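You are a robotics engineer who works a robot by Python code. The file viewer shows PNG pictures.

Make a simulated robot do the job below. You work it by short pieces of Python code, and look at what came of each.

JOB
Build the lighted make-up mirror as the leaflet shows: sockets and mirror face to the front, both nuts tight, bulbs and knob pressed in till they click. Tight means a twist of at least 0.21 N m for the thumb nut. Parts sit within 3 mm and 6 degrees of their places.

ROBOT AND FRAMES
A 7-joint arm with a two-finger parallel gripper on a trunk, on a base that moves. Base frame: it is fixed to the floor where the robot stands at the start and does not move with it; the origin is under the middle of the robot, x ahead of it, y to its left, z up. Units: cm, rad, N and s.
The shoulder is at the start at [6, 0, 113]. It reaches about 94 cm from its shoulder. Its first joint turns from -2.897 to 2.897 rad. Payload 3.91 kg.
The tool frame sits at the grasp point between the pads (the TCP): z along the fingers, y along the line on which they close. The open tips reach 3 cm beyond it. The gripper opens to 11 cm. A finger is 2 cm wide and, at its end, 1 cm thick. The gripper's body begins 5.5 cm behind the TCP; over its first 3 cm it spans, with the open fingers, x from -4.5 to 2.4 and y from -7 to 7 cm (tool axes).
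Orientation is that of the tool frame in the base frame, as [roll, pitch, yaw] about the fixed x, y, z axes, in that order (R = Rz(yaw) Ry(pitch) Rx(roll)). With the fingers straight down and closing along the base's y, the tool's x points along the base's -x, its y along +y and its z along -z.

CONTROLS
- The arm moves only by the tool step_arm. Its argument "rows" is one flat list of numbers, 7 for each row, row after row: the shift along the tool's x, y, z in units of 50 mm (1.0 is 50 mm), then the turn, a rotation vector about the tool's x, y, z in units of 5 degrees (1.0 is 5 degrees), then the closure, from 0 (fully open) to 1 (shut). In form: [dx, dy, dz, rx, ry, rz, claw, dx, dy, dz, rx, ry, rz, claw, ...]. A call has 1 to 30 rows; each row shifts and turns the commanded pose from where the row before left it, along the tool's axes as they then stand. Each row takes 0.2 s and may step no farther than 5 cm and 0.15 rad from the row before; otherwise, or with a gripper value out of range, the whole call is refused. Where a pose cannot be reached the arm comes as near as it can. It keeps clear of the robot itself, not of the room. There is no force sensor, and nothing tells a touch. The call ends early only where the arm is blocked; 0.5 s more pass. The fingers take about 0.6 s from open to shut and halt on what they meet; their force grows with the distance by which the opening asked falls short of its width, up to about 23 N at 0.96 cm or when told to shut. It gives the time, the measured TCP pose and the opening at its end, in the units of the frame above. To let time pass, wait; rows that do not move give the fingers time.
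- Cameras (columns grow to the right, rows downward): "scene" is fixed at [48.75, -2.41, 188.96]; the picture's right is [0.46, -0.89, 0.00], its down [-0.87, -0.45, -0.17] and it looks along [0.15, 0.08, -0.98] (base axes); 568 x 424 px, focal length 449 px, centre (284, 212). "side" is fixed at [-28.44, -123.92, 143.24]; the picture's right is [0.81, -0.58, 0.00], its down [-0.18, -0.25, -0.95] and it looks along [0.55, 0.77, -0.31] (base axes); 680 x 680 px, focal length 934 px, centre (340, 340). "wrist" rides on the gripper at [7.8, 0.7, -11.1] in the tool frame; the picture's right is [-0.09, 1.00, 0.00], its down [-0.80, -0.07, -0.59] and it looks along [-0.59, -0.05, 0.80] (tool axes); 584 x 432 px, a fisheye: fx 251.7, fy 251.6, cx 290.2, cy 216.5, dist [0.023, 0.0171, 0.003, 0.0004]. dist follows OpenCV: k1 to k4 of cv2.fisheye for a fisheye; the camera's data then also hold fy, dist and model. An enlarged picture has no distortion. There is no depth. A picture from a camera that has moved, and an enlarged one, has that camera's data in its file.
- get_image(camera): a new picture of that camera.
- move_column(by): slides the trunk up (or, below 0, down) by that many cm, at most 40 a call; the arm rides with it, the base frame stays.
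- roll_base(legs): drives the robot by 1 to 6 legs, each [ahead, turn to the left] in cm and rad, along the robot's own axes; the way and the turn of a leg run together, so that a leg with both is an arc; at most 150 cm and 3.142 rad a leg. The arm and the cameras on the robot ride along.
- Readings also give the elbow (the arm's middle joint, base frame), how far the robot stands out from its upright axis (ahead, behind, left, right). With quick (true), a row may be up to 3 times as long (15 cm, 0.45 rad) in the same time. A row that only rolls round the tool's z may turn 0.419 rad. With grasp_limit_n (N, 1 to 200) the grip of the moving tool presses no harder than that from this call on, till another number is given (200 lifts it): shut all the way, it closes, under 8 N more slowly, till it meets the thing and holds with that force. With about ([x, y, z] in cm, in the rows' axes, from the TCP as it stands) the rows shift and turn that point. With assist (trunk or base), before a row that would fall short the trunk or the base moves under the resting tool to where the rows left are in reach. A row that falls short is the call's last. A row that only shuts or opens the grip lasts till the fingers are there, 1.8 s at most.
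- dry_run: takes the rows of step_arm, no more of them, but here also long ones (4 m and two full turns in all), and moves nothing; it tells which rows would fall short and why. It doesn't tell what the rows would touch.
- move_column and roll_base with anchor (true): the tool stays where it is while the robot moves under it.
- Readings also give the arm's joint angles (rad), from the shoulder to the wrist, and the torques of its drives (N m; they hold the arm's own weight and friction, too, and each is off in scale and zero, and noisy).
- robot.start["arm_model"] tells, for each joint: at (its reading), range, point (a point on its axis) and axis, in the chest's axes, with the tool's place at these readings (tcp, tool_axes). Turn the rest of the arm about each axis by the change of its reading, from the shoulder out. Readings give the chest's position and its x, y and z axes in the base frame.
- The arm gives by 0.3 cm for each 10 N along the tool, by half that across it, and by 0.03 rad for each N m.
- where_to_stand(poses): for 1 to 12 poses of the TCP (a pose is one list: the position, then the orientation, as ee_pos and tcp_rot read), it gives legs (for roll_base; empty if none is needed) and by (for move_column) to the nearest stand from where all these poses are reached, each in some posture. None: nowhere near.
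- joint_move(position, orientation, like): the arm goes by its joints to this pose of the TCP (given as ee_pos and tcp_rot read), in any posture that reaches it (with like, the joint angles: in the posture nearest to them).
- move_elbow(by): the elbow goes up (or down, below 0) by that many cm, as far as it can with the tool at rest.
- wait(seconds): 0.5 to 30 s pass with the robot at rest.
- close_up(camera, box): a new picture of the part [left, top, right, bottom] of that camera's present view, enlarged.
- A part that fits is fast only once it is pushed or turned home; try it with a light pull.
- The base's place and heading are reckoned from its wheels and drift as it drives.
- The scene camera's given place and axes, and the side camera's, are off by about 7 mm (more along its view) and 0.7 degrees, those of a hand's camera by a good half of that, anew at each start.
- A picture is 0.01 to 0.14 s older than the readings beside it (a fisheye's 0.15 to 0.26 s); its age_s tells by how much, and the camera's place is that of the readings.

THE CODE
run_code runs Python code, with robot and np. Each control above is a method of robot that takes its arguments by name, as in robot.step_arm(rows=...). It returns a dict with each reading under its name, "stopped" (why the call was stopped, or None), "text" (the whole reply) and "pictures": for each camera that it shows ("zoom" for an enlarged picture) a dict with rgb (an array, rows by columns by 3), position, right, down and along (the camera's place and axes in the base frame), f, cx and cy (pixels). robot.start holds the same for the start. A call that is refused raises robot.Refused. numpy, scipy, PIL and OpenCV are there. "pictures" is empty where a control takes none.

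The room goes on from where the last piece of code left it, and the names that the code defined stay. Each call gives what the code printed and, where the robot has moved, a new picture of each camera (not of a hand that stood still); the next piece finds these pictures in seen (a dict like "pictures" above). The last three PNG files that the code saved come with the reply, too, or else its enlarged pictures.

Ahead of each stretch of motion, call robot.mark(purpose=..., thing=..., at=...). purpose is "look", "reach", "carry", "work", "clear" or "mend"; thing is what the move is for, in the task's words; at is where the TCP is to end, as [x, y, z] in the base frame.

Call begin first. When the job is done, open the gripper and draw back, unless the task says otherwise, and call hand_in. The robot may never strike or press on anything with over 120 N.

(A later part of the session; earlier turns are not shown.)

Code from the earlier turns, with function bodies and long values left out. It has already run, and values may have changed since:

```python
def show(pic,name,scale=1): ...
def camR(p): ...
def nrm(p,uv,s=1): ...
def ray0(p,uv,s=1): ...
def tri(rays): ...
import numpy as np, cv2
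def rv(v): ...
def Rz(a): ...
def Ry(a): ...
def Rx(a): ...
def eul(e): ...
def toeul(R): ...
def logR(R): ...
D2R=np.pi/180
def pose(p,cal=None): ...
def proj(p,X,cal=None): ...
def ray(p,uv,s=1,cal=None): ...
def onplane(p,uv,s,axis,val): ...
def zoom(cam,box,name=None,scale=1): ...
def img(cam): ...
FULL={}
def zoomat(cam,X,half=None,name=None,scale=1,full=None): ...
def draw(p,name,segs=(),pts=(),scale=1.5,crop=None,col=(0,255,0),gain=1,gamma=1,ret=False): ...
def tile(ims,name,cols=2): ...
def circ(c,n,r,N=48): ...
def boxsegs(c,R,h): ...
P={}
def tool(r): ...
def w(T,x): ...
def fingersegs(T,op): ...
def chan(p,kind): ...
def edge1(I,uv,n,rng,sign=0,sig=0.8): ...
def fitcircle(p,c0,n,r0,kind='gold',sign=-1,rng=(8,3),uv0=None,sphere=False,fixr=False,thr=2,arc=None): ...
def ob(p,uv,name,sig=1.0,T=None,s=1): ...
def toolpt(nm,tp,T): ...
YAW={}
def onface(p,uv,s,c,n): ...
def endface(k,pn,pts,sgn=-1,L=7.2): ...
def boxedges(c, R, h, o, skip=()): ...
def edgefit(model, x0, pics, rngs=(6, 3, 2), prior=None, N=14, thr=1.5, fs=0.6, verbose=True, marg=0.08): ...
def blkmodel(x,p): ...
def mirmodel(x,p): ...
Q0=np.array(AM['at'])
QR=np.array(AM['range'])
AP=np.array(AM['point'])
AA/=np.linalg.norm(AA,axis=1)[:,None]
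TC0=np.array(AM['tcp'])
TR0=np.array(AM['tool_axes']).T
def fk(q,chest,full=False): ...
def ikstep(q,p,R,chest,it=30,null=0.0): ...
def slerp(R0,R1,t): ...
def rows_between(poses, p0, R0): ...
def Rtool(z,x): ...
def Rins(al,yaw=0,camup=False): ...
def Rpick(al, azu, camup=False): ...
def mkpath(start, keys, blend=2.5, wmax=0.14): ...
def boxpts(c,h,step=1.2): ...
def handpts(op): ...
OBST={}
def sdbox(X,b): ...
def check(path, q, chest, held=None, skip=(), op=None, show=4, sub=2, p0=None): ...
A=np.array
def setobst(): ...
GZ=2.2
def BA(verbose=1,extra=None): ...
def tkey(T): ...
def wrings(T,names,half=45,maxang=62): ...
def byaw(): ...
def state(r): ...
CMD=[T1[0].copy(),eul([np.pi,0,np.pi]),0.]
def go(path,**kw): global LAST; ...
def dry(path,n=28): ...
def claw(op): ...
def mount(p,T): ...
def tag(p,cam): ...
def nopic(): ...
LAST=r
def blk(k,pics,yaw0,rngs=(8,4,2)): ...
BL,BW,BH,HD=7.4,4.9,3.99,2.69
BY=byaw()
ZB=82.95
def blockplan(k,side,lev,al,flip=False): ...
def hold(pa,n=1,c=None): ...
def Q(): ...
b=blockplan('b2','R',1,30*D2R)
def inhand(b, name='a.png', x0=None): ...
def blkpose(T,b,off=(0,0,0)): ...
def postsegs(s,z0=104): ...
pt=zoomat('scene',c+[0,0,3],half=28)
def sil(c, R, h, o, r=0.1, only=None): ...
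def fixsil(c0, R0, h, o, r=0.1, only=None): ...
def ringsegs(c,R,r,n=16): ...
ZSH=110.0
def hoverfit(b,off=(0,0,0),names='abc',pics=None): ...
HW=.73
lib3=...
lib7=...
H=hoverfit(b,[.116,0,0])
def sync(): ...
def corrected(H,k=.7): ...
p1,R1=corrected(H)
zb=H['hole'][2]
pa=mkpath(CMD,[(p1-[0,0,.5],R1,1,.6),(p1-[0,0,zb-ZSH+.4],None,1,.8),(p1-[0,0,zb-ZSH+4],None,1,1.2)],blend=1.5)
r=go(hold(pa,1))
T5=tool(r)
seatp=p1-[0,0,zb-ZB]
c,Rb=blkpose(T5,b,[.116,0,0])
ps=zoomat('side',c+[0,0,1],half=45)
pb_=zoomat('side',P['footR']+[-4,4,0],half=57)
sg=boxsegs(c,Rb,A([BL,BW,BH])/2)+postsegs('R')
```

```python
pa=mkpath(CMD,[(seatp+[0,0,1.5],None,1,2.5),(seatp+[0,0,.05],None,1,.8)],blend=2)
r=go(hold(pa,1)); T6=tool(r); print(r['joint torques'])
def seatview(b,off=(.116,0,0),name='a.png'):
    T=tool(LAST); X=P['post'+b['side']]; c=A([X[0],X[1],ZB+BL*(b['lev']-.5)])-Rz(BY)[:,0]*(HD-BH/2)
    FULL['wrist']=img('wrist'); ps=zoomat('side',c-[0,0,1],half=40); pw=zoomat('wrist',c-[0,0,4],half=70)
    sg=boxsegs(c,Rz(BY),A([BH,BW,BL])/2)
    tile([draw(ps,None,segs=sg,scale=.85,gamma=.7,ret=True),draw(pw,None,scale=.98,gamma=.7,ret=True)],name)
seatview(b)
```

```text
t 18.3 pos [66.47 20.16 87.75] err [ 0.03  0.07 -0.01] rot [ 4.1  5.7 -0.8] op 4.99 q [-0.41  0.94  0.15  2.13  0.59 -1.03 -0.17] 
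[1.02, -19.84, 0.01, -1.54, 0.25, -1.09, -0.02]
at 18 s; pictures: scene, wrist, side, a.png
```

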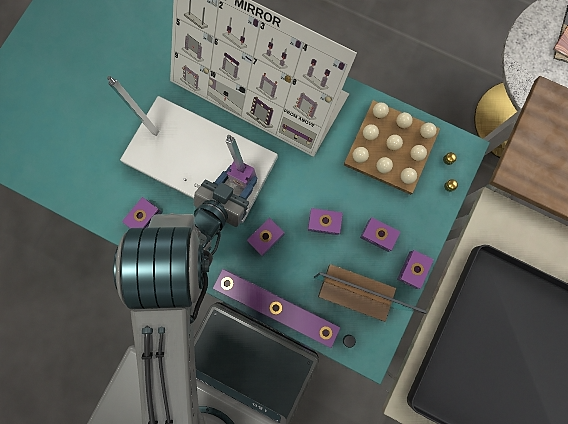

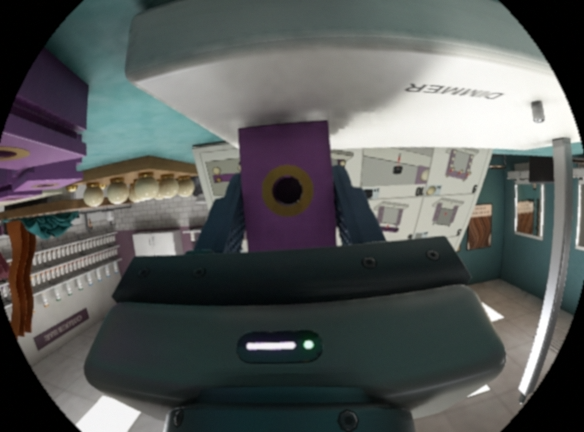

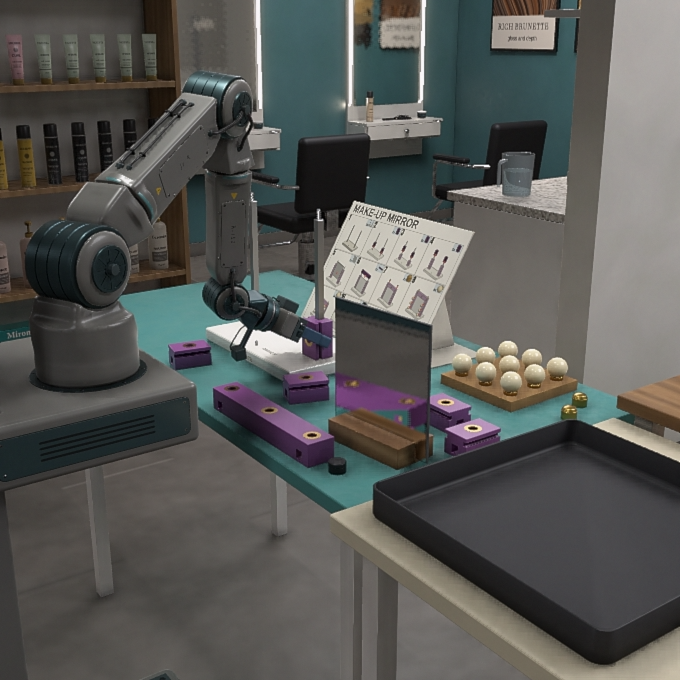

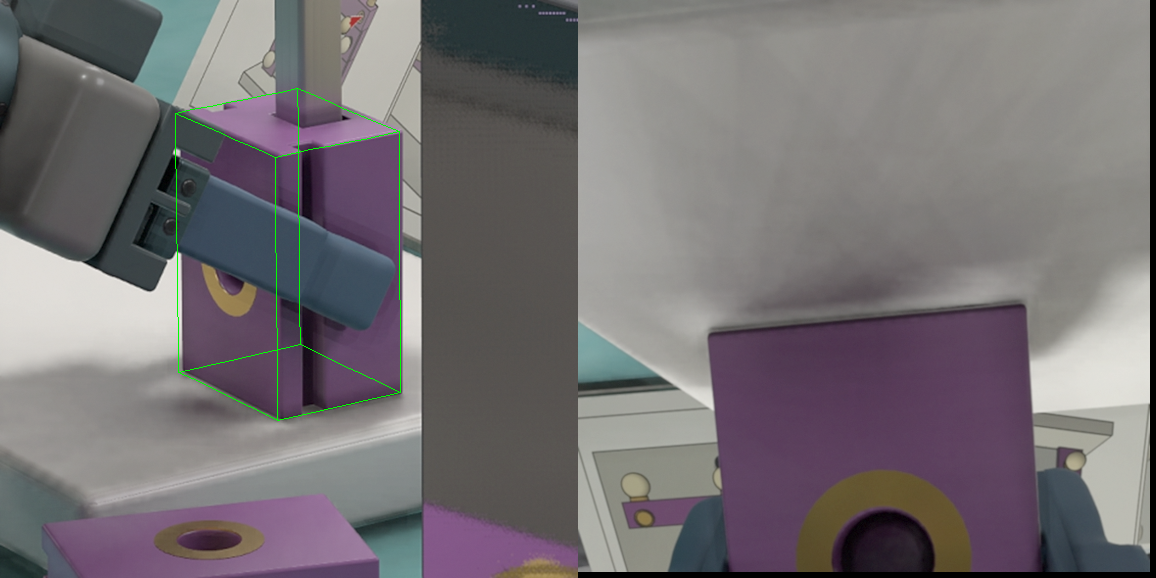

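```python
lib8=r'''
def rvf(v):
    t=np.sqrt(v@v)
    if t<1e-12: return np.eye(3)
    x,y,z=v/t;c=np.cos(t);s=np.sin(t);C=1-c
    return np.array([[c+x*x*C,x*y*C-z*s,x*z*C+y*s],[y*x*C+z*s,c+y*y*C,y*z*C-x*s],[z*x*C-y*s,z*y*C+x*s,c+z*z*C]])
def fk(q,chest,full=False):
    R=np.eye(3); t=np.array(chest,float); pts=np.empty((7,3));axs=np.empty((7,3))
    for i in range(7):
        pts[i]=R@AP[i]+t; axs[i]=R@AA[i]
        Ri=rvf(AA[i]*(q[i]-Q0[i])); t=t+R@(AP[i]-Ri@AP[i]); R=R@Ri
    if full: return R@TC0+t,R@TR0,pts,axs
    return R@TC0+t,R@TR0
def ikf(q,p,R,chest,it=8):
    q=q.copy()
    for _ in range(it):
        pp,RR,pts,axs=fk(q,chest,True); D=R@RR.T; e=np.concatenate([(p-pp)/30,[(D[2,1]-D[1,2])/2,(D[0,2]-D[2,0])/2,(D[1,0]-D[0,1])/2]])
        n=np.sqrt(e@e)
        if n<2e-3: break
        J=np.concatenate([np.cross(axs,pp-pts)/30,axs],1).T
        dq=J.T@np.linalg.solve(J@J.T+1e-4*np.eye(6),e)
        q=np.clip(q+dq*min(1,.3/max(abs(dq).max(),1e-9)),QR[:,0],QR[:,1])
    return q,n,pts,axs
_HP={}
def hpts(op):
    k=round(op*2)/2
    if k not in _HP: _HP[k]=np.vstack([boxpts([0,s*(k/2+.6),-1.25],[1,.6,4.25],1.6) for s in(-1,1)]+[boxpts([-1.05,0,-7],[3.45,7,1.5],2.4),boxpts([0,0,-9.5],[2.4,6,1.2],2.4),boxpts([0,0,0],[1.5,1.6,1.5],3)@Ry(-.63).T+[8.6,.7,-12.2],np.array([[6,.5,-14.5]])]+[circ([0,0,z],[0,0,1],3.6,8) for z in(-12,-15)])
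    return _HP[k]
def evalpath(path,q,chest,p0,held=None,op=None,skip=()):
    obs=[b for n,b in OBST.items() if n not in skip]; CL=[];qs=[q];err=0;prev=p0
    Cc=np.array([b[0] for b in obs]);RR=np.array([b[1] for b in obs]);HH=np.array([b[2] for b in obs]); rad=np.linalg.norm(HH,axis=1)
    for p,R,c in path:
        Hh=hpts(op if op is not None else 11*(1-c))
        if held is not None: Hh=np.vstack([Hh,held])
        pm=(p+prev[0])/2; Rm=(R+prev[1])/2; u,_,v=np.linalg.svd(Rm); Rm=u@v
        q,e,_,_=ikf(q,pm,Rm,chest); q,e,pts,axs=ikf(q,p,R,chest); err=max(err,e)
        Ar=np.vstack([pts[5]+np.array([[-1.5],[1.5]])*axs[5],pts[3]+np.linspace(0,.9,10)[:,None]*(pts[5]-pts[3])])
        X=np.vstack([p+Hh@R.T,pm+Hh@Rm.T,Ar]); r=np.zeros(len(X)); r[-12:]=5; r[-12:-10]=4.4
        d0=abs(np.einsum('oi,oij->oj',p-Cc,RR))-HH; near=np.linalg.norm(np.maximum(d0,0),axis=1)<45
        d=abs(np.einsum('oni,oij->onj',X[None]-Cc[near][:,None],RR[near]))-HH[near][:,None]
        d=np.sqrt((np.maximum(d,0)**2).sum(-1))+np.minimum(d.max(-1),0)-r
        CL.append(d.min()); qs.append(q); prev=(p,R)
    return np.array(CL),np.array(qs),err
def plan(start,q,pre,post,nmid=1,held=None,op=None,claw_=None,want=3.,init=None,tail=None,it=14,pop=16,seed=0,skip=(),v=4.5,blend=2.5,rs=.35,sym=None):
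    # pre/post: fixed keys; the middle ones are searched.  tail: further keys checked for joint limits only
    rng=np.random.default_rng(seed); a=start
    for k in pre: a=(a[0] if k[0] is None else np.array(k[0],float),a[1] if k[1] is None else k[1],a[2] if k[2] is None else k[2])
    e=post[0]
    base=init or [(a[0]+(np.array(e[0])-a[0])*t,slerp(a[1],e[1],t)) for t in (np.arange(nmid)+1)/(nmid+1)]
    cm=claw_ if claw_ is not None else e[2]
    def build(x):
        mids=[(b[0]+x[6*i:6*i+3]*5,rvf(x[6*i+3:6*i+6]*rs)@b[1],cm,v) for i,b in enumerate(base)]
        return mkpath(start,list(pre)+mids+list(post),blend=blend),mids
    def cost(x,info=False):
        pa,mids=build(x); CL,qs,err=evalpath(pa,q,CH,start,held,op,skip)
        ds=np.array([np.linalg.norm(p[0]-start[0]) for p in pa]); de=np.array([np.linalg.norm(p[0]-pa[-1][0]) for p in pa])
        need=np.minimum(want,.3+.3*np.minimum(ds,de))
        if tail:
            qq=qs[-1]; ex=[]
            for p,R,c in mkpath(pa[-1],tail,blend=1)[::2]: qq,e_,_,_=ikf(qq,p,R,CH,12); ex.append(qq); err=max(err,e_)
            qa=np.vstack([qs,ex])
        else: qa=qs
        mg=np.minimum(qa-QR[:,0],QR[:,1]-qa)[1:]; mg[:,3]=np.minimum(qa[1:,3]-.3,QR[3,1]-qa[1:,3]+.1); dq=abs(np.diff(qs,axis=0))
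        L=sum(np.linalg.norm(pa[i+1][0]-pa[i][0])/5+np.linalg.norm(pa[i+1][1]-pa[i][1])/1.414/.15*.7 for i in range(len(pa)-1))
        c=.5*len(pa)+.5*L+1.0*dq.sum()+12*(np.maximum(need-CL,0)).sum()+8*np.maximum(.3-mg,0).sum()+20*np.maximum(dq-.33,0).sum()+2000*max(err-.003,0)+5*max(len(pa)-28,0)+3*abs(qa[-1,2])
        if info: print('  cost',round(c,1),'rows',len(pa),'short',np.round(np.maximum(need-CL,0).max(),2),'margin',mg.min().round(2),'j',mg.min(0).argmin()+1,'maxstep',dq.max().round(2),'err',round(err,4),'qend',qs[-1].round(2),'tail',qa[-1].round(2)); return pa,qs[-1]
        return c
    n=6*len(base); mu=np.zeros(n); sg=np.ones(n); best=(cost(mu),mu)
    for g in range(it):
        X=mu+sg*rng.standard_normal((pop*(2 if g==0 else 1),n)); cs=np.array([cost(x) for x in X]); X=np.vstack([X,best[1]]); cs=np.append(cs,best[0]); o=np.argsort(cs)
        best=(cs[o[0]],X[o[0]]); E=X[o[:4]]; wt=np.array([.45,.28,.17,.1]); sg=.6*sg+.4*np.sqrt(wt@(E-mu)**2)*.9; mu=wt@E
    return cost(best[1],True)
'''
open('lib8.py','w').write(lib8); exec(lib8)
CH=np.array([9.,-.03,112.98])
def placed(side,lev):
    X=P['post'+side]; OBST['col'+side]=(A([X[0]-(HD-BH/2),X[1],ZB+BL*lev/2]),Rz(BY),A([BH,BW,BL*lev])/2)
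placed('R',1); sync()
b=blockplan('b1','L',1,30*D2R); import time; t=time.time()
st=(CMD[0],CMD[1],claw(7)); pre_=b['pp']+[-1,0,6]
pa,q1=plan(st,Q(),[(CMD[0]-CMD[1][:,2]*6,None,None,3)],[(pre_,b['Rp'],claw(7),3.5)],tail=[(b['pp'],None,None,3)],init=[(A([55,28,95]),Rins(75*D2R,45*D2R))]); print(time.time()-t)
check(pa,Q(),CH); print([(p[0].round(0).tolist()) for p in pa[::3]])
```

```text
cost 35.2 rows 17 short 0.73 margin 0.32 j 4 maxstep 0.25 err 0.0018 qend [-0.75  0.93 -0.11  1.56  0.54  1.09  0.5 ] tail [-0.73  1.06 -0.09  1.49  0.55  1.04  0.47]
47.572256565093994
  rows 17 ikerr 0.0001 q [-0.75  0.93 -0.11  1.56  0.54  1.09  0.5 ] margin 0.22 j 4 maxstep 0.25
    [(0.96, 'finger', 'colR', 2), (2.59, 'finger', 'base', 0), (2.6, 'finger', 'b1', 13), (2.79, 'finger', 'postR', 1)]
[[66.0, 20.0, 88.0], [60.0, 20.0, 90.0], [56.0, 21.0, 90.0], [51.0, 22.0, 89.0], [49.0, 29.0, 89.0], [49.0, 37.0, 90.0]]
at 18 s; pictures: none, as the robot has not moved
```

```python
def fl(v): return [float(x) for x in v]
def release(thing,op=7,back=6,up=0.,dirn=None):
    d=-CMD[1][:,2] if dirn is None else np.asarray(dirn,float); e=CMD[0]+d*back+[0,0,up]
    robot.mark(purpose='clear',thing=thing,at=fl(e))
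    pa=[(CMD[0].copy(),CMD[1].copy(),claw(op))]; pa+=mkpath(pa[0],[(e,None,None,3)],blend=1.5)
    return go(pa)
st=(CMD[0]-CMD[1][:,2]*6,CMD[1],claw(7))
pa=mkpath(st,[(A([52,23,93]),pa[8][1],None,4.5),(pre_+[0,-2,1.5],slerp(pa[8][1],b['Rp'],.85),None,4.5),(pre_,b['Rp'],None,3)]); q_=ikstep(Q(),st[0],st[1],CH)[0]; q1=check(pa,q_,CH)
```

```text
  rows 15 ikerr 0.0001 q [-0.96  0.97 -0.43  1.56  0.79  1.21  0.33] margin 0.22 j 4 maxstep 0.43
    [(2.17, 'finger', 'colR', 0), (2.94, 'finger', 'b1', 14), (4.81, 'finger', 'postR', 0), (5.4, 'finger', 'base', 2)]
at 18 s; pictures: none, as the robot has not moved
```

```python
pa,q1=plan(st,q_,[],[(pre_,b['Rp'],claw(7),3.5)],tail=[(b['pp'],None,None,3)],init=[(A([53,27,95]),Rins(75*D2R,40*D2R))],it=10)
check(pa,q_,CH)
release('first side block')
robot.mark(purpose='reach',thing='second side block',at=fl(b['pp']))
r=go(hold(pa,1)); nopic()
def preblock(b):
    k=b['k']; FULL['wrist']=img('wrist'); p=zoomat('wrist',P[k],half=70); zt=P[k][2]
    f=fitcircle(p,P[k],[0,0,1],1.4,kind='gray',rng=(22,6,2),thr=1)
    print('ring',f and (f['n'],round(f['r'],3),f['c']-P[k]))
    ps=zoomat('side',P[k],half=45); sg=boxsegs(P[k]-[0,0,BH/2],Rz(YAW[k]),A([BL,BW,BH])/2)
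    tile([draw(p,None,segs=sg,scale=.7,ret=True),draw(ps,None,segs=sg,scale=.6,ret=True)],'a.png'); return f
f=preblock(b)
```

```text
cost 20.0 rows 15 short 0.0 margin 0.37 j 4 maxstep 0.2 err 0.0011 qend [-0.79  0.93 -0.16  1.56  0.58  1.11  0.47] tail [-0.76  1.06 -0.15  1.49  0.6   1.06  0.43]
  rows 15 ikerr 0.0001 q [-0.79  0.93 -0.16  1.56  0.58  1.11  0.47] margin 0.27 j 4 maxstep 0.2
    [(2.07, 'finger', 'colR', 0), (2.94, 'finger', 'b1', 14), (4.7, 'finger', 'postR', 0), (5.19, 'finger', 'base', 3)]
t 20.0 pos [61.25 19.98 90.81] err [-0.05 -0.27  0.02] rot [ 0.5 -2.   2.9] op 6.98 q [-0.45  0.83  0.18  2.3   0.65 -1.1  -0.14] 
t 23.5 pos [49.25 37.3  89.74] err [-0.13 -0.29 -0.1 ] rot [-4.5 -6.9  0.6] op 6.98 q [-0.78  0.92 -0.16  1.58  0.58  1.09  0.47] 
ring (72, np.float64(1.406), array([0.14, 0.01, 0.  ]))
at 23 s; pictures: scene, wrist, side, z.png, a.png
```

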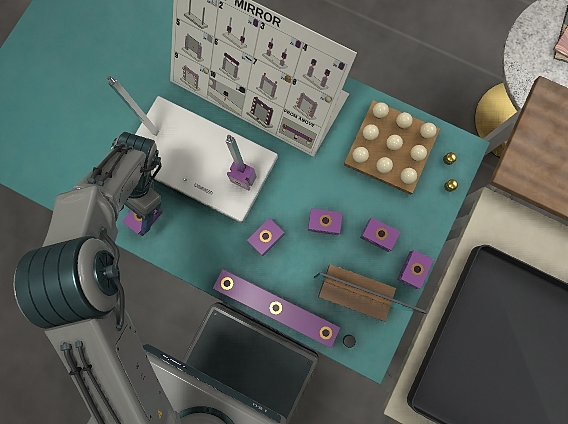

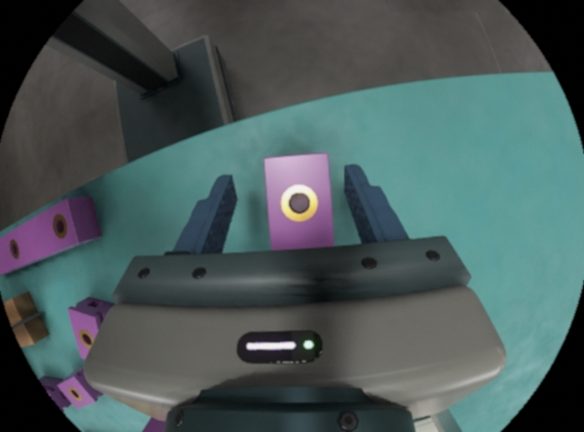

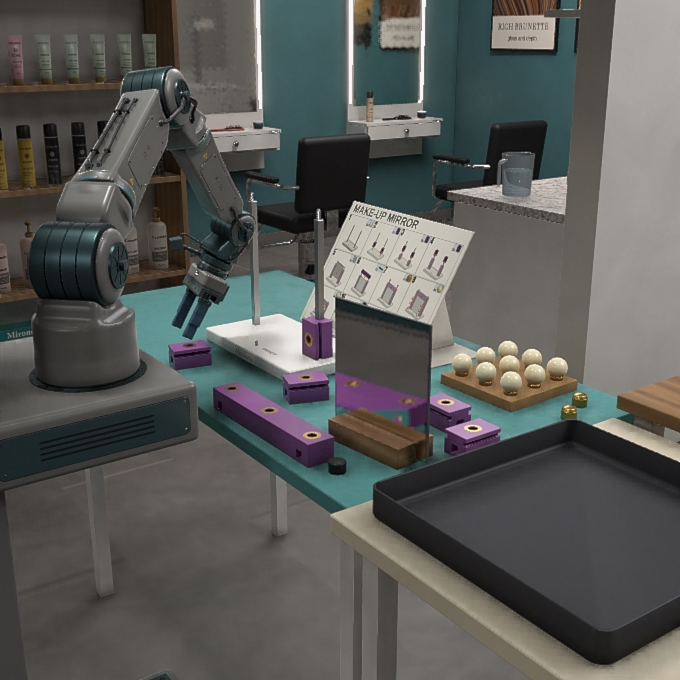

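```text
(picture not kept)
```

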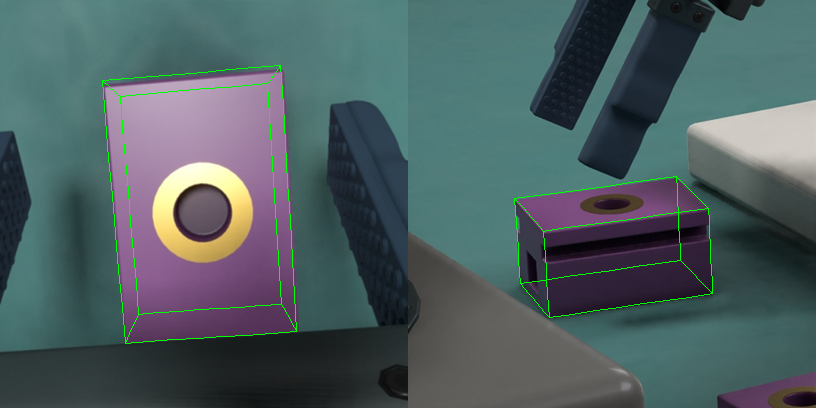

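```python
def nudge(g=.3):
    T=tool(LAST); CMD[0]=CMD[0]+g*(T[0]-CMD[0]); CMD[1]=rv(g*logR(T[1]@CMD[1].T))@CMD[1]
CMD[0]=CMD[0]+[-.1,-.28,-.04]; CMD[1]=rv(A([-2,-4.5,1.7])*1e-3)@CMD[1]
def grab(b,v=2.2):
    pa=mkpath(CMD,[(b['pp']+[0,0,3.5],b['Rp'],None,v),(b['pp'],None,None,v)],blend=1.5); r=go(hold(pa,1,1)); return r
grab(b); p,f=inhand(b); nopic()
def carryplan(b,init,nmid=1,lift=5,it=10,**kw):
    OBST.pop(b['k'],None); h=b['hov']
    return plan(tuple(CMD),Q(),[(b['pp']+[0,0,lift],None,1,3)],[(h+[0,0,2.5],b['Ri'],1,4),(h,None,1,1.8)],nmid=nmid,held=b['held'][::5],op=5,tail=[(b['seat'],None,1,3)],init=init,it=it,**kw)
pa,q1=carryplan(b,[(A([56,40,108]),Rins(60*D2R,0))]); check(pa,Q(),CH,held=b['held'],op=5,skip=[('held','table')]);
```

```text
t 25.7 pos [50.34 37.53 83.65] err [-0.04 -0.06 -0.19] rot [-1.   6.7  0.1] op 4.97 q [-0.75  1.07 -0.13  1.48  0.59  1.06  0.44] 
ring n 72 r 1.417 offset(blk axes) [0.163 0.003 0.157] on nominal plane [ 0.164 -0.005 -0.   ]
  cost 26.1 rows 17 short 0.17 margin 0.59 j 2 maxstep 0.1 err 0.0015 qend [-1.58  0.86 -1.07  1.52 -0.22  0.41  1.17] tail [-1.56  1.47 -1.05  1.51 -0.03  0.11  1.52]
  rows 17 ikerr 0.0001 q [-1.58  0.86 -1.07  1.52 -0.22  0.41  1.17] margin 0.93 j 6 maxstep 0.1
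    [(0.06, 'held', 'postL', 13), (1.04, 'finger', 'table', 0), (2.26, 'finger', 'postL', 12), (3.71, 'body', 'base', 0)]
at 26 s; pictures: scene, wrist, side, z.png
```

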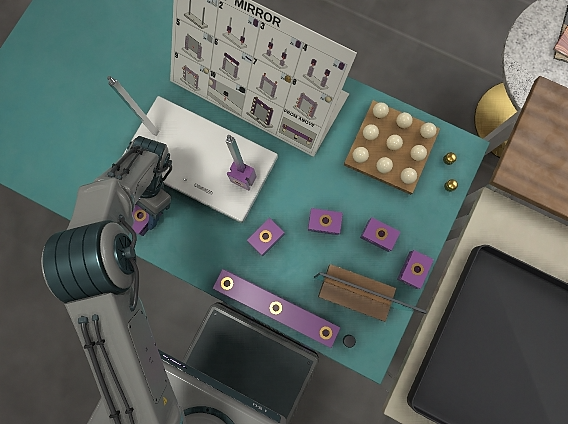

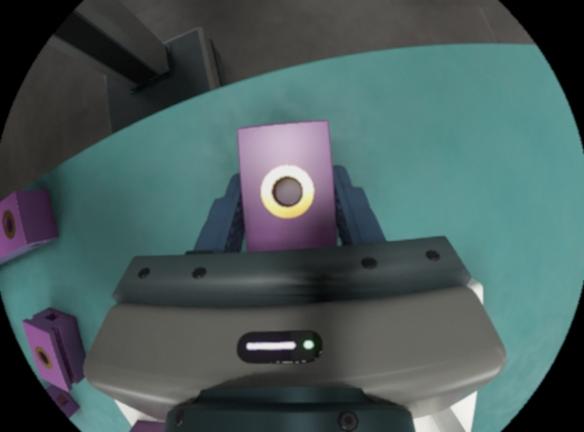

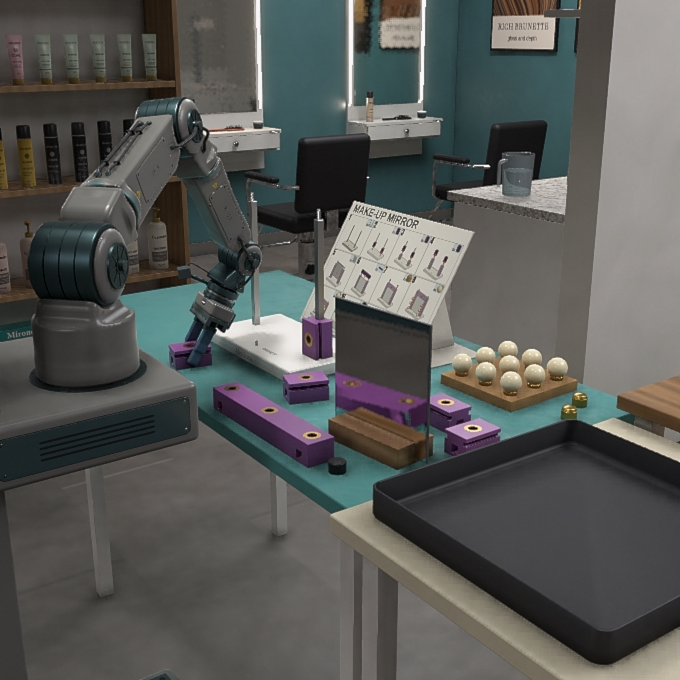

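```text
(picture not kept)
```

```python
lib8=lib8.replace("+3*abs(qa[-1,2])","+8*abs(qa[-1,2])+4*abs(qa[1:,2]).max()+20*max(.4-abs(qa[len(qs)-1:,5]).min(),0)"); exec(lib8)
def carryplan(b,init,nmid=1,lift=5,it=10,app=(-4,0),**kw):
    OBST.pop(b['k'],None); h=b['hov']
    return plan(tuple(CMD),Q(),[(b['pp']+[0,0,lift],None,1,3)],[(h+[*app,3.2],rv([0,.1,0])@b['Ri'],1,4.5),(h+[0,0,2.5],b['Ri'],1,2.5),(h,None,1,1.6)],nmid=nmid,held=b['held'][::2],op=5,tail=[(b['seat'],None,1,3)],init=init,it=it,**kw)
pa,q1=carryplan(b,[(A([54,41,106]),Rins(70*D2R,-20*D2R))]); check(pa,Q(),CH,held=b['held'],op=5,skip=[('held','table')]);
```

```text
cost 42.9 rows 19 short 0.18 margin 0.59 j 2 maxstep 0.09 err 0.0015 qend [-1.56  0.84 -1.05  1.52 -0.28  0.41  1.21] tail [-1.56  1.47 -1.04  1.51 -0.1   0.11  1.58]
  rows 19 ikerr 0.0001 q [-1.56  0.84 -1.05  1.52 -0.28  0.41  1.21] margin 0.93 j 6 maxstep 0.09
    [(0.79, 'held', 'postL', 18), (1.03, 'finger', 'table', 0), (3.69, 'body', 'base', 0), (3.71, 'finger', 'postL', 18)]
at 26 s; pictures: none, as the robot has not moved
```

```python
res=[]
for init in[(A([54,41,104]),Rins(60*D2R,50*D2R)),(A([54,41,104]),Rins(95*D2R,35*D2R))]:
    res.append(carryplan(b,[init],it=8))
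```

```text
cost 42.9 rows 19 short 0.17 margin 0.59 j 2 maxstep 0.1 err 0.0017 qend [-1.56  0.83 -1.03  1.52 -0.33  0.41  1.24] tail [-1.56  1.47 -1.03  1.51 -0.14  0.11  1.62]
  cost 42.9 rows 19 short 0.18 margin 0.59 j 2 maxstep 0.09 err 0.0016 qend [-1.56  0.84 -1.04  1.52 -0.3   0.41  1.23] tail [-1.56  1.47 -1.04  1.51 -0.12  0.11  1.6 ]
at 26 s; pictures: none, as the robot has not moved
```

```python
pa=res[0][0]; check(pa,Q(),CH,held=b['held'],op=5,skip=[('held','table')]); b['off']=A([.163,0,.157])
robot.mark(purpose='carry',thing='second side block onto the left post',at=fl(b['seat']))
r=go(hold(pa,2)); H=hoverfit(b,b['off']); print(r['elbow'])
```

```text
rows 19 ikerr 0.0001 q [-1.56  0.83 -1.03  1.52 -0.33  0.41  1.24] margin 0.92 j 6 maxstep 0.1
    [(0.79, 'held', 'postL', 18), (1.03, 'finger', 'table', 0), (3.7, 'body', 'base', 0), (3.71, 'finger', 'postL', 18)]
t 30.1 pos [ 66.38  45.08 117.17] err [-0.01  0.   -0.22] rot [-1.3  4.2 -0.7] op 4.97 q [-1.56  0.84 -1.04  1.52 -0.3   0.41  1.22] 
  n 282 med 0.4 inl 1.0
block-vs-reading [-0.167  0.068  0.015] tool [-0.235  0.039 -0.007] [-2.2 -1.8 -1.8] post [ 0.005 -0.003]
hole bottom [ 68.674  45.189 112.545] need shift [ 0.321 -0.13   0.   ] need rot mrad [-12.7   5.7 -15.6]
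[18.48, 29.5, 136.95]
at 30 s; pictures: scene, wrist, side, a.png
```

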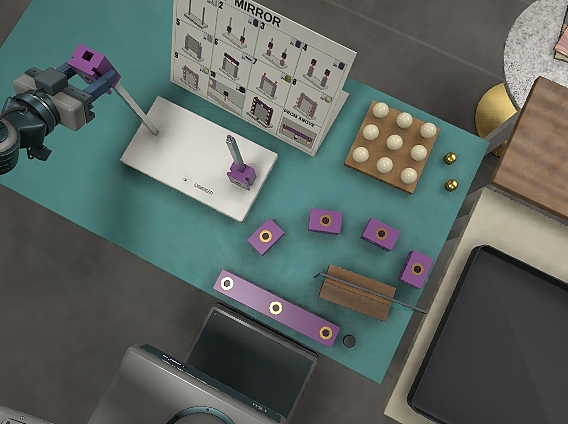

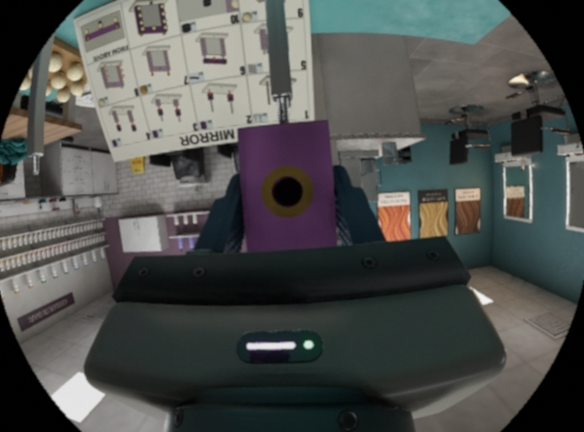

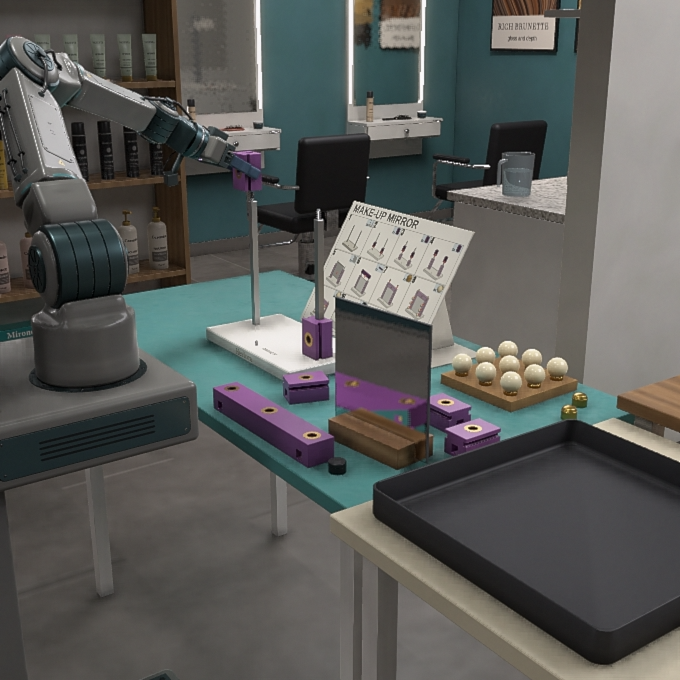

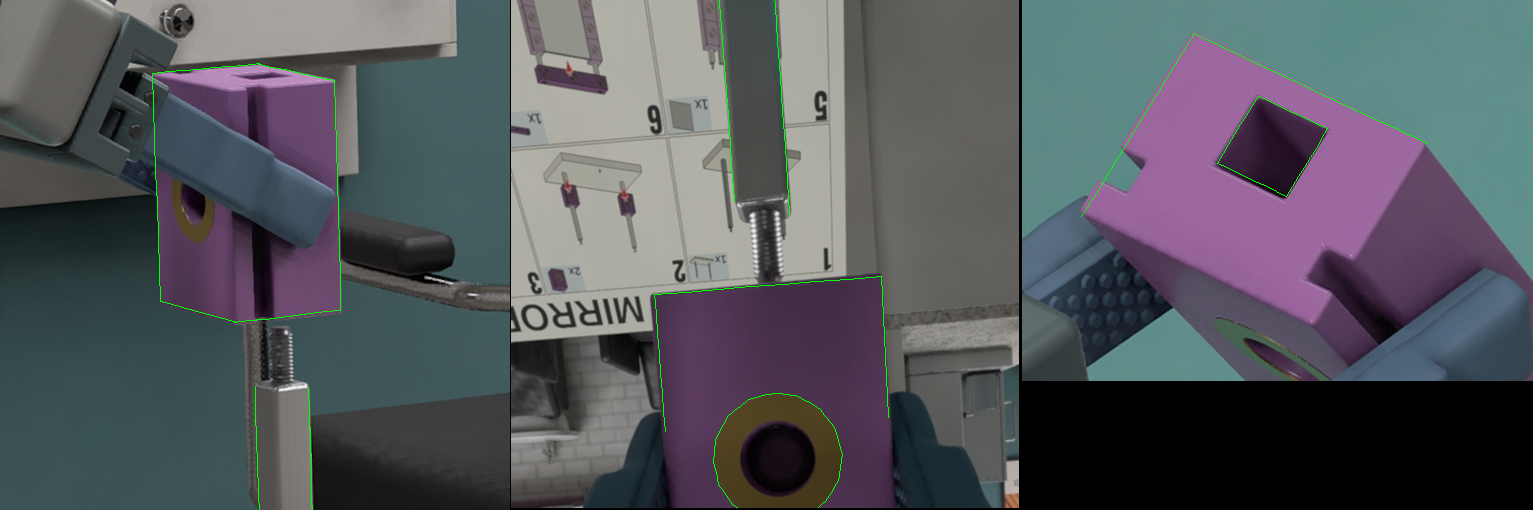

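```python
def thread(b,H,k=.5,stop=.05,**kw):
    E=rv(H['er']*k); hp=H['hole']; p1=hp+E@(CMD[0]-hp)+H['d']; R1=E@CMD[1]; zb=hp[2]
    dz=zb-ZB-BL*(b['lev']-1)-stop
    pa=mkpath(CMD,[(p1-[0,0,.5],R1,1,.6),(p1-[0,0,zb-ZSH+.6],None,1,.8),(p1-[0,0,zb-ZSH+2.5],None,1,1.4),(p1-[0,0,dz-1.5],None,1,2.5),(p1-[0,0,dz],None,1,.9)],blend=1.5)
    r=go(hold(pa,1),**kw); print(r['joint torques']); return r
thread(b,H); seatview(b)
```

```text
t 34.2 pos [66.73 44.93 87.65] err [ 0.01 -0.07 -0.2 ] rot [1.1 0.4 4.2] op 4.97 q [-1.55  1.47 -1.04  1.5  -0.07  0.12  1.54] 
[-1.13, -21.07, -6.16, -0.72, 0.01, 0.52, -0.04]
at 34 s; pictures: scene, wrist, side, a.png
```

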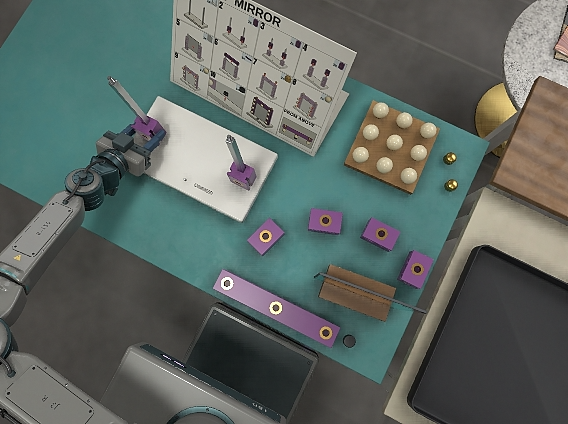

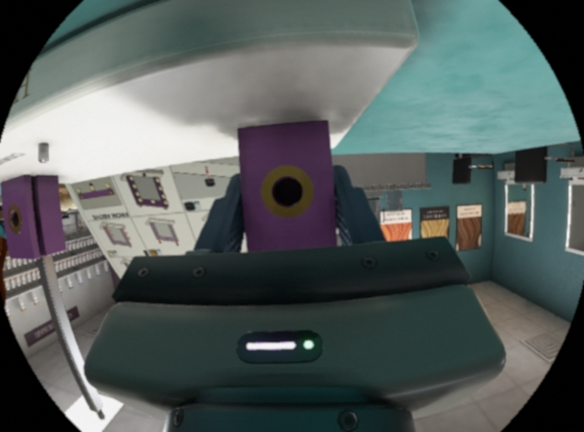

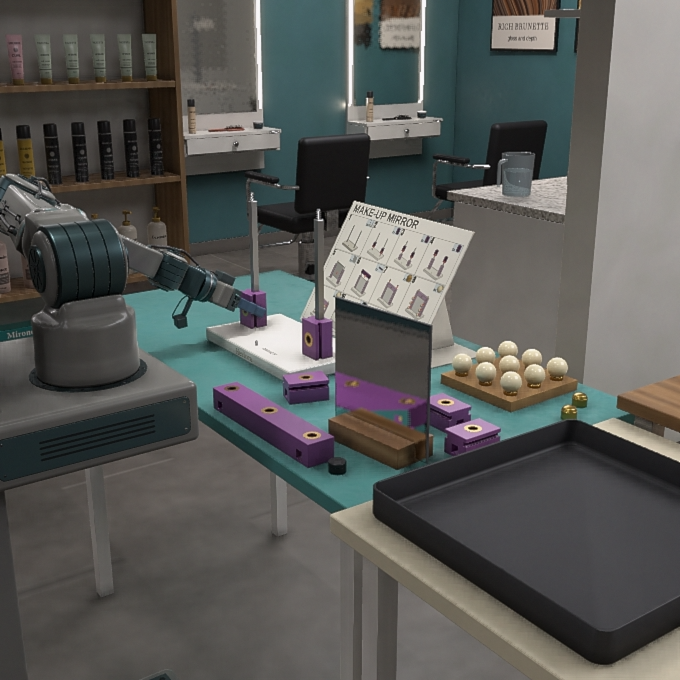

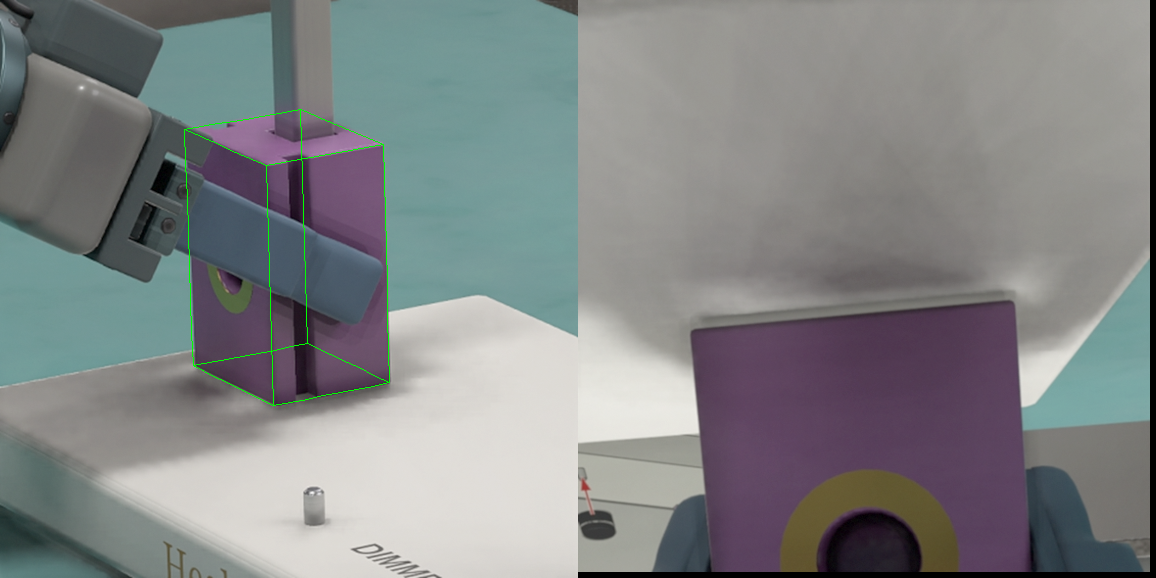

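```python
CMD[0]=CMD[0]+[0,-.03,-.17]; placed('L',1)
def nextplan(b,init,back=6,**kw):
    st=(CMD[0]-CMD[1][:,2]*back,CMD[1],claw(7)); q_=ikstep(Q(),st[0],st[1],CH)[0]
    pa,q1=plan(st,q_,[],[(b['pp']+[0,0,6],b['Rp'],claw(7),3.5)],tail=[(b['pp'],None,None,3)],init=init,**kw)
    check(pa,q_,CH); return pa,q1
b=blockplan('b3','R',2,15*D2R)
pa,q1=nextplan(b,[(A([52,26,96]),Rins(70*D2R,0))],it=10)
```

```text
cost 23.8 rows 13 short 0.0 margin 0.66 j 4 maxstep 0.23 err 0.0018 qend [-0.15  0.75 -0.    1.87  0.17  0.76  0.33] tail [-0.14  0.88  0.01  1.85  0.18  0.66  0.31]
  rows 13 ikerr 0.0 q [-0.15  0.75 -0.    1.87  0.17  0.76  0.33] margin 0.56 j 4 maxstep 0.23
    [(1.83, 'finger', 'colL', 0), (2.96, 'body', 'postR', 10), (3.13, 'finger', 'b3', 12), (4.23, 'finger', 'base', 11)]
at 34 s; pictures: none, as the robot has not moved
```

```python
release('second side block'); robot.mark(purpose='reach',thing='third side block',at=fl(b['pp']))
r=go(hold(pa,1)); nudge(); f=preblock(b)
```

```text
t 35.8 pos [61.55 45.04 90.65] err [ 0.01 -0.02 -0.05] rot [1.1 0.4 4.2] op 6.95 q [-1.69  1.39 -1.06  1.66 -0.06  0.12  1.54] 
t 38.9 pos [58.56  8.79 90.24] err [-0.2   0.    0.18] rot [-6.6  0.3  6.3] op 6.95 q [-0.14  0.74  0.01  1.88  0.16  0.76  0.34] 
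ring (17, np.float64(1.427), array([ 0.103, -0.079,  0.   ]))
at 39 s; pictures: scene, wrist, side, a.png
```

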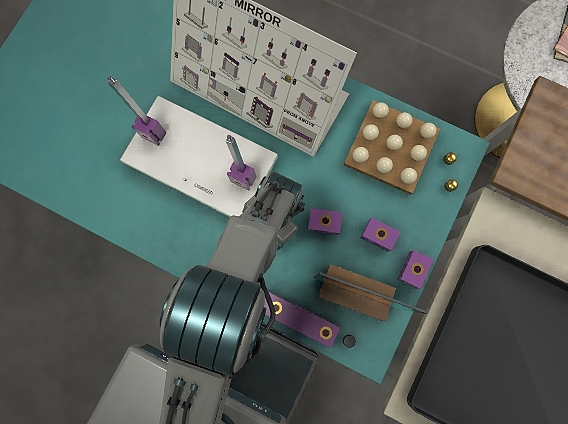

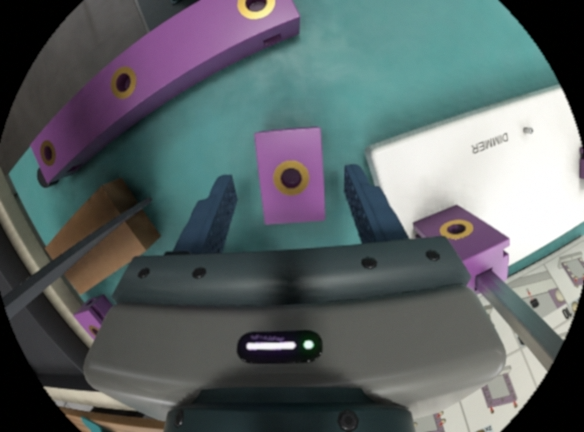

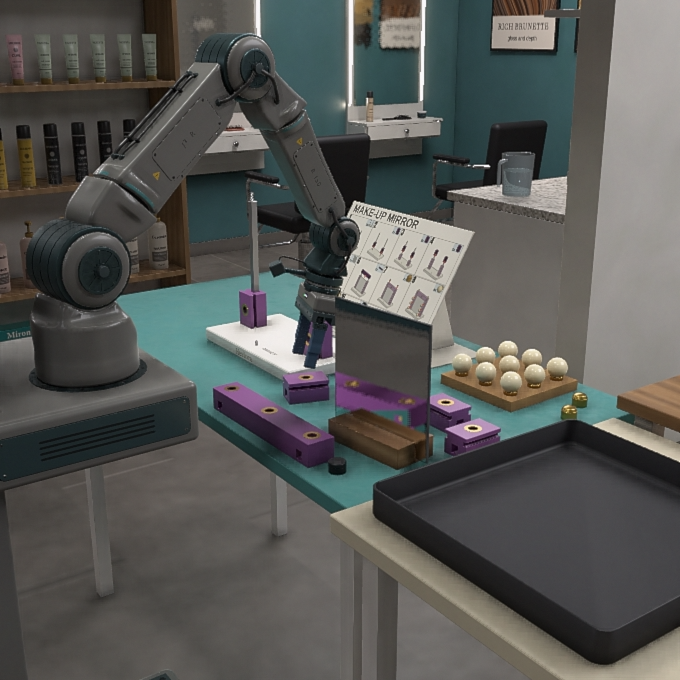

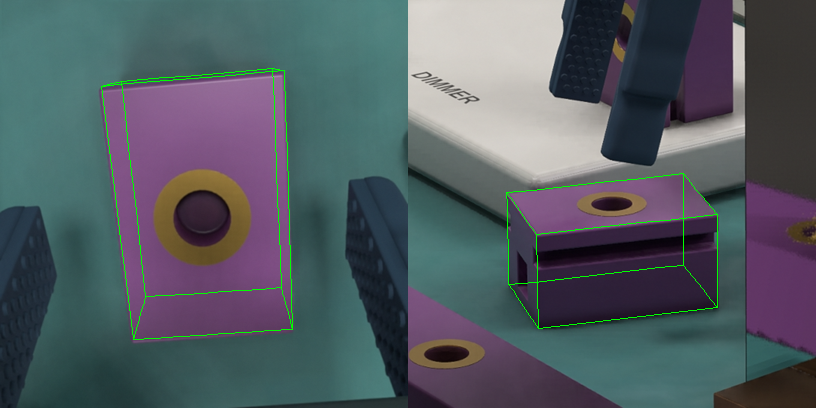

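```python
_chan=chan
def chan(p,kind):
    if kind=='g7':
        a=np.asarray(p['rgb']).astype(float); return a[...,1]-.7*a[...,2]
    return _chan(p,kind)
def inhand(b):
    T=tool(LAST); FULL['wrist']=img('wrist')
    Rb0=b['Rp'].T@Rz(YAW[b['k']]+b.get('flip',0)*np.pi); c0=A([0,0,GZ])+Rb0[:,2]*BH/2
    p=zoomat('wrist',w(T,c0),half=70)
    f=fitcircle(p,w(T,c0),T[1]@Rb0[:,2],1.4,kind='g7',rng=(25,6,2),thr=1); o=pose(p)[0]; c=o+(f['c']-o)*1.4/f['r']
    b['off']=(((c-T[0])@T[1])-c0)@Rb0; print('ring n',f['n'],'r',round(f['r'],3),'offset',b['off'])
def preblock(b):
    k=b['k']; FULL['wrist']=img('wrist'); p=zoomat('wrist',P[k],half=70)
    f=fitcircle(p,P[k],[0,0,1],1.4,kind='g7',rng=(22,6,2),thr=1)
    print('ring',f and (f['n'],round(f['r'],3),f['c']-P[k]))
    ps=zoomat('side',P[k],half=45); sg=boxsegs(P[k]-[0,0,BH/2],Rz(YAW[k]),A([BL,BW,BH])/2)
    tile([draw(p,None,segs=sg,scale=.55,ret=True),draw(ps,None,segs=sg,scale=.47,ret=True)],'a.png'); return f
grab(b); inhand(b); nopic()
b['hov']=b['hov']+[.2,0,0]
pa,q1=carryplan(b,[(A([56,14,105]),Rins(55*D2R,25*D2R))],it=8); check(pa,Q(),CH,held=b['held'],op=5,skip=[('held','table')]);
```

```text
t 41.2 pos [58.66  8.8  84.13] err [-0.1   0.01  0.07] rot [-1.7  2.9 -1.7] op 4.97 q [-0.14  0.88  0.02  1.85  0.17  0.66  0.32] 
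ring n 72 r 1.398 offset [ 0.221  0.002 -0.023]
  cost 32.1 rows 21 short 0.17 margin 0.2 j 4 maxstep 0.32 err 0.0016 qend [-0.63  0.28 -0.06  2.25  0.8  -0.81 -0.43] tail [-0.6   0.87 -0.03  2.22  0.59 -1.25 -0.02]
  rows 21 ikerr 0.0 q [-0.63  0.28 -0.06  2.25  0.8  -0.81 -0.43] margin 0.1 j 4 maxstep 0.32
    [(0.79, 'held', 'postR', 20), (1.24, 'finger', 'table', 0), (2.65, 'finger', 'base', 0), (3.69, 'body', 'colR', 0)]
at 41 s; pictures: scene, wrist, side, z.png
```

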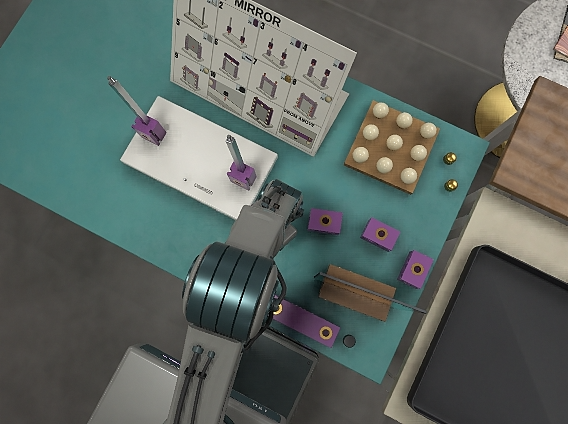

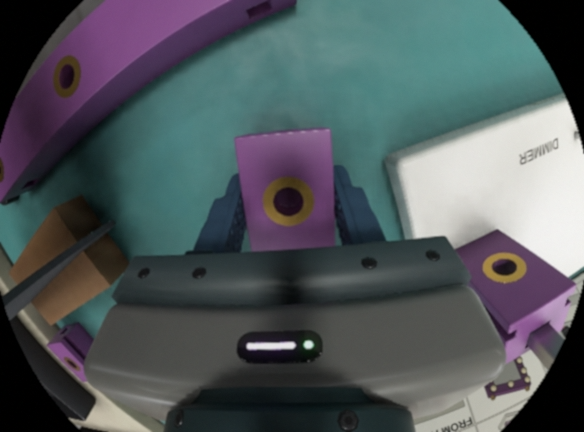

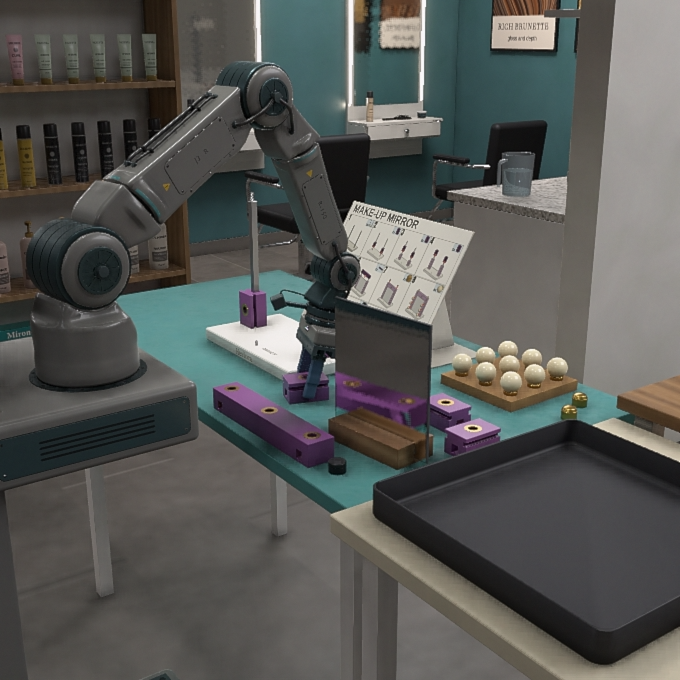

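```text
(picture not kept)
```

```python
robot.mark(purpose='carry',thing='third side block onto the right post',at=fl(b['seat']))
r=go(hold(pa,2)); H=hoverfit(b,b['off'])
```

```text
t 45.9 pos [ 66.31  20.15 116.79] err [ 0.09  0.04 -0.07] rot [ 0.9  1.  -3.9] op 4.97 q [-0.63  0.28 -0.06  2.24  0.8  -0.81 -0.43] 
  n 278 med 0.45 inl 1.0
block-vs-reading [-0.137  0.105 -0.061] tool [-0.086  0.089 -0.09 ] [ 0.6 -1.1 -1.1] post [0.001 0.   ]
hole bottom [ 69.072  20.227 112.69 ] need shift [-0.236 -0.138  0.   ] need rot mrad [ 1.1 15.3 -1.3]
at 46 s; pictures: scene, wrist, side, a.png
```

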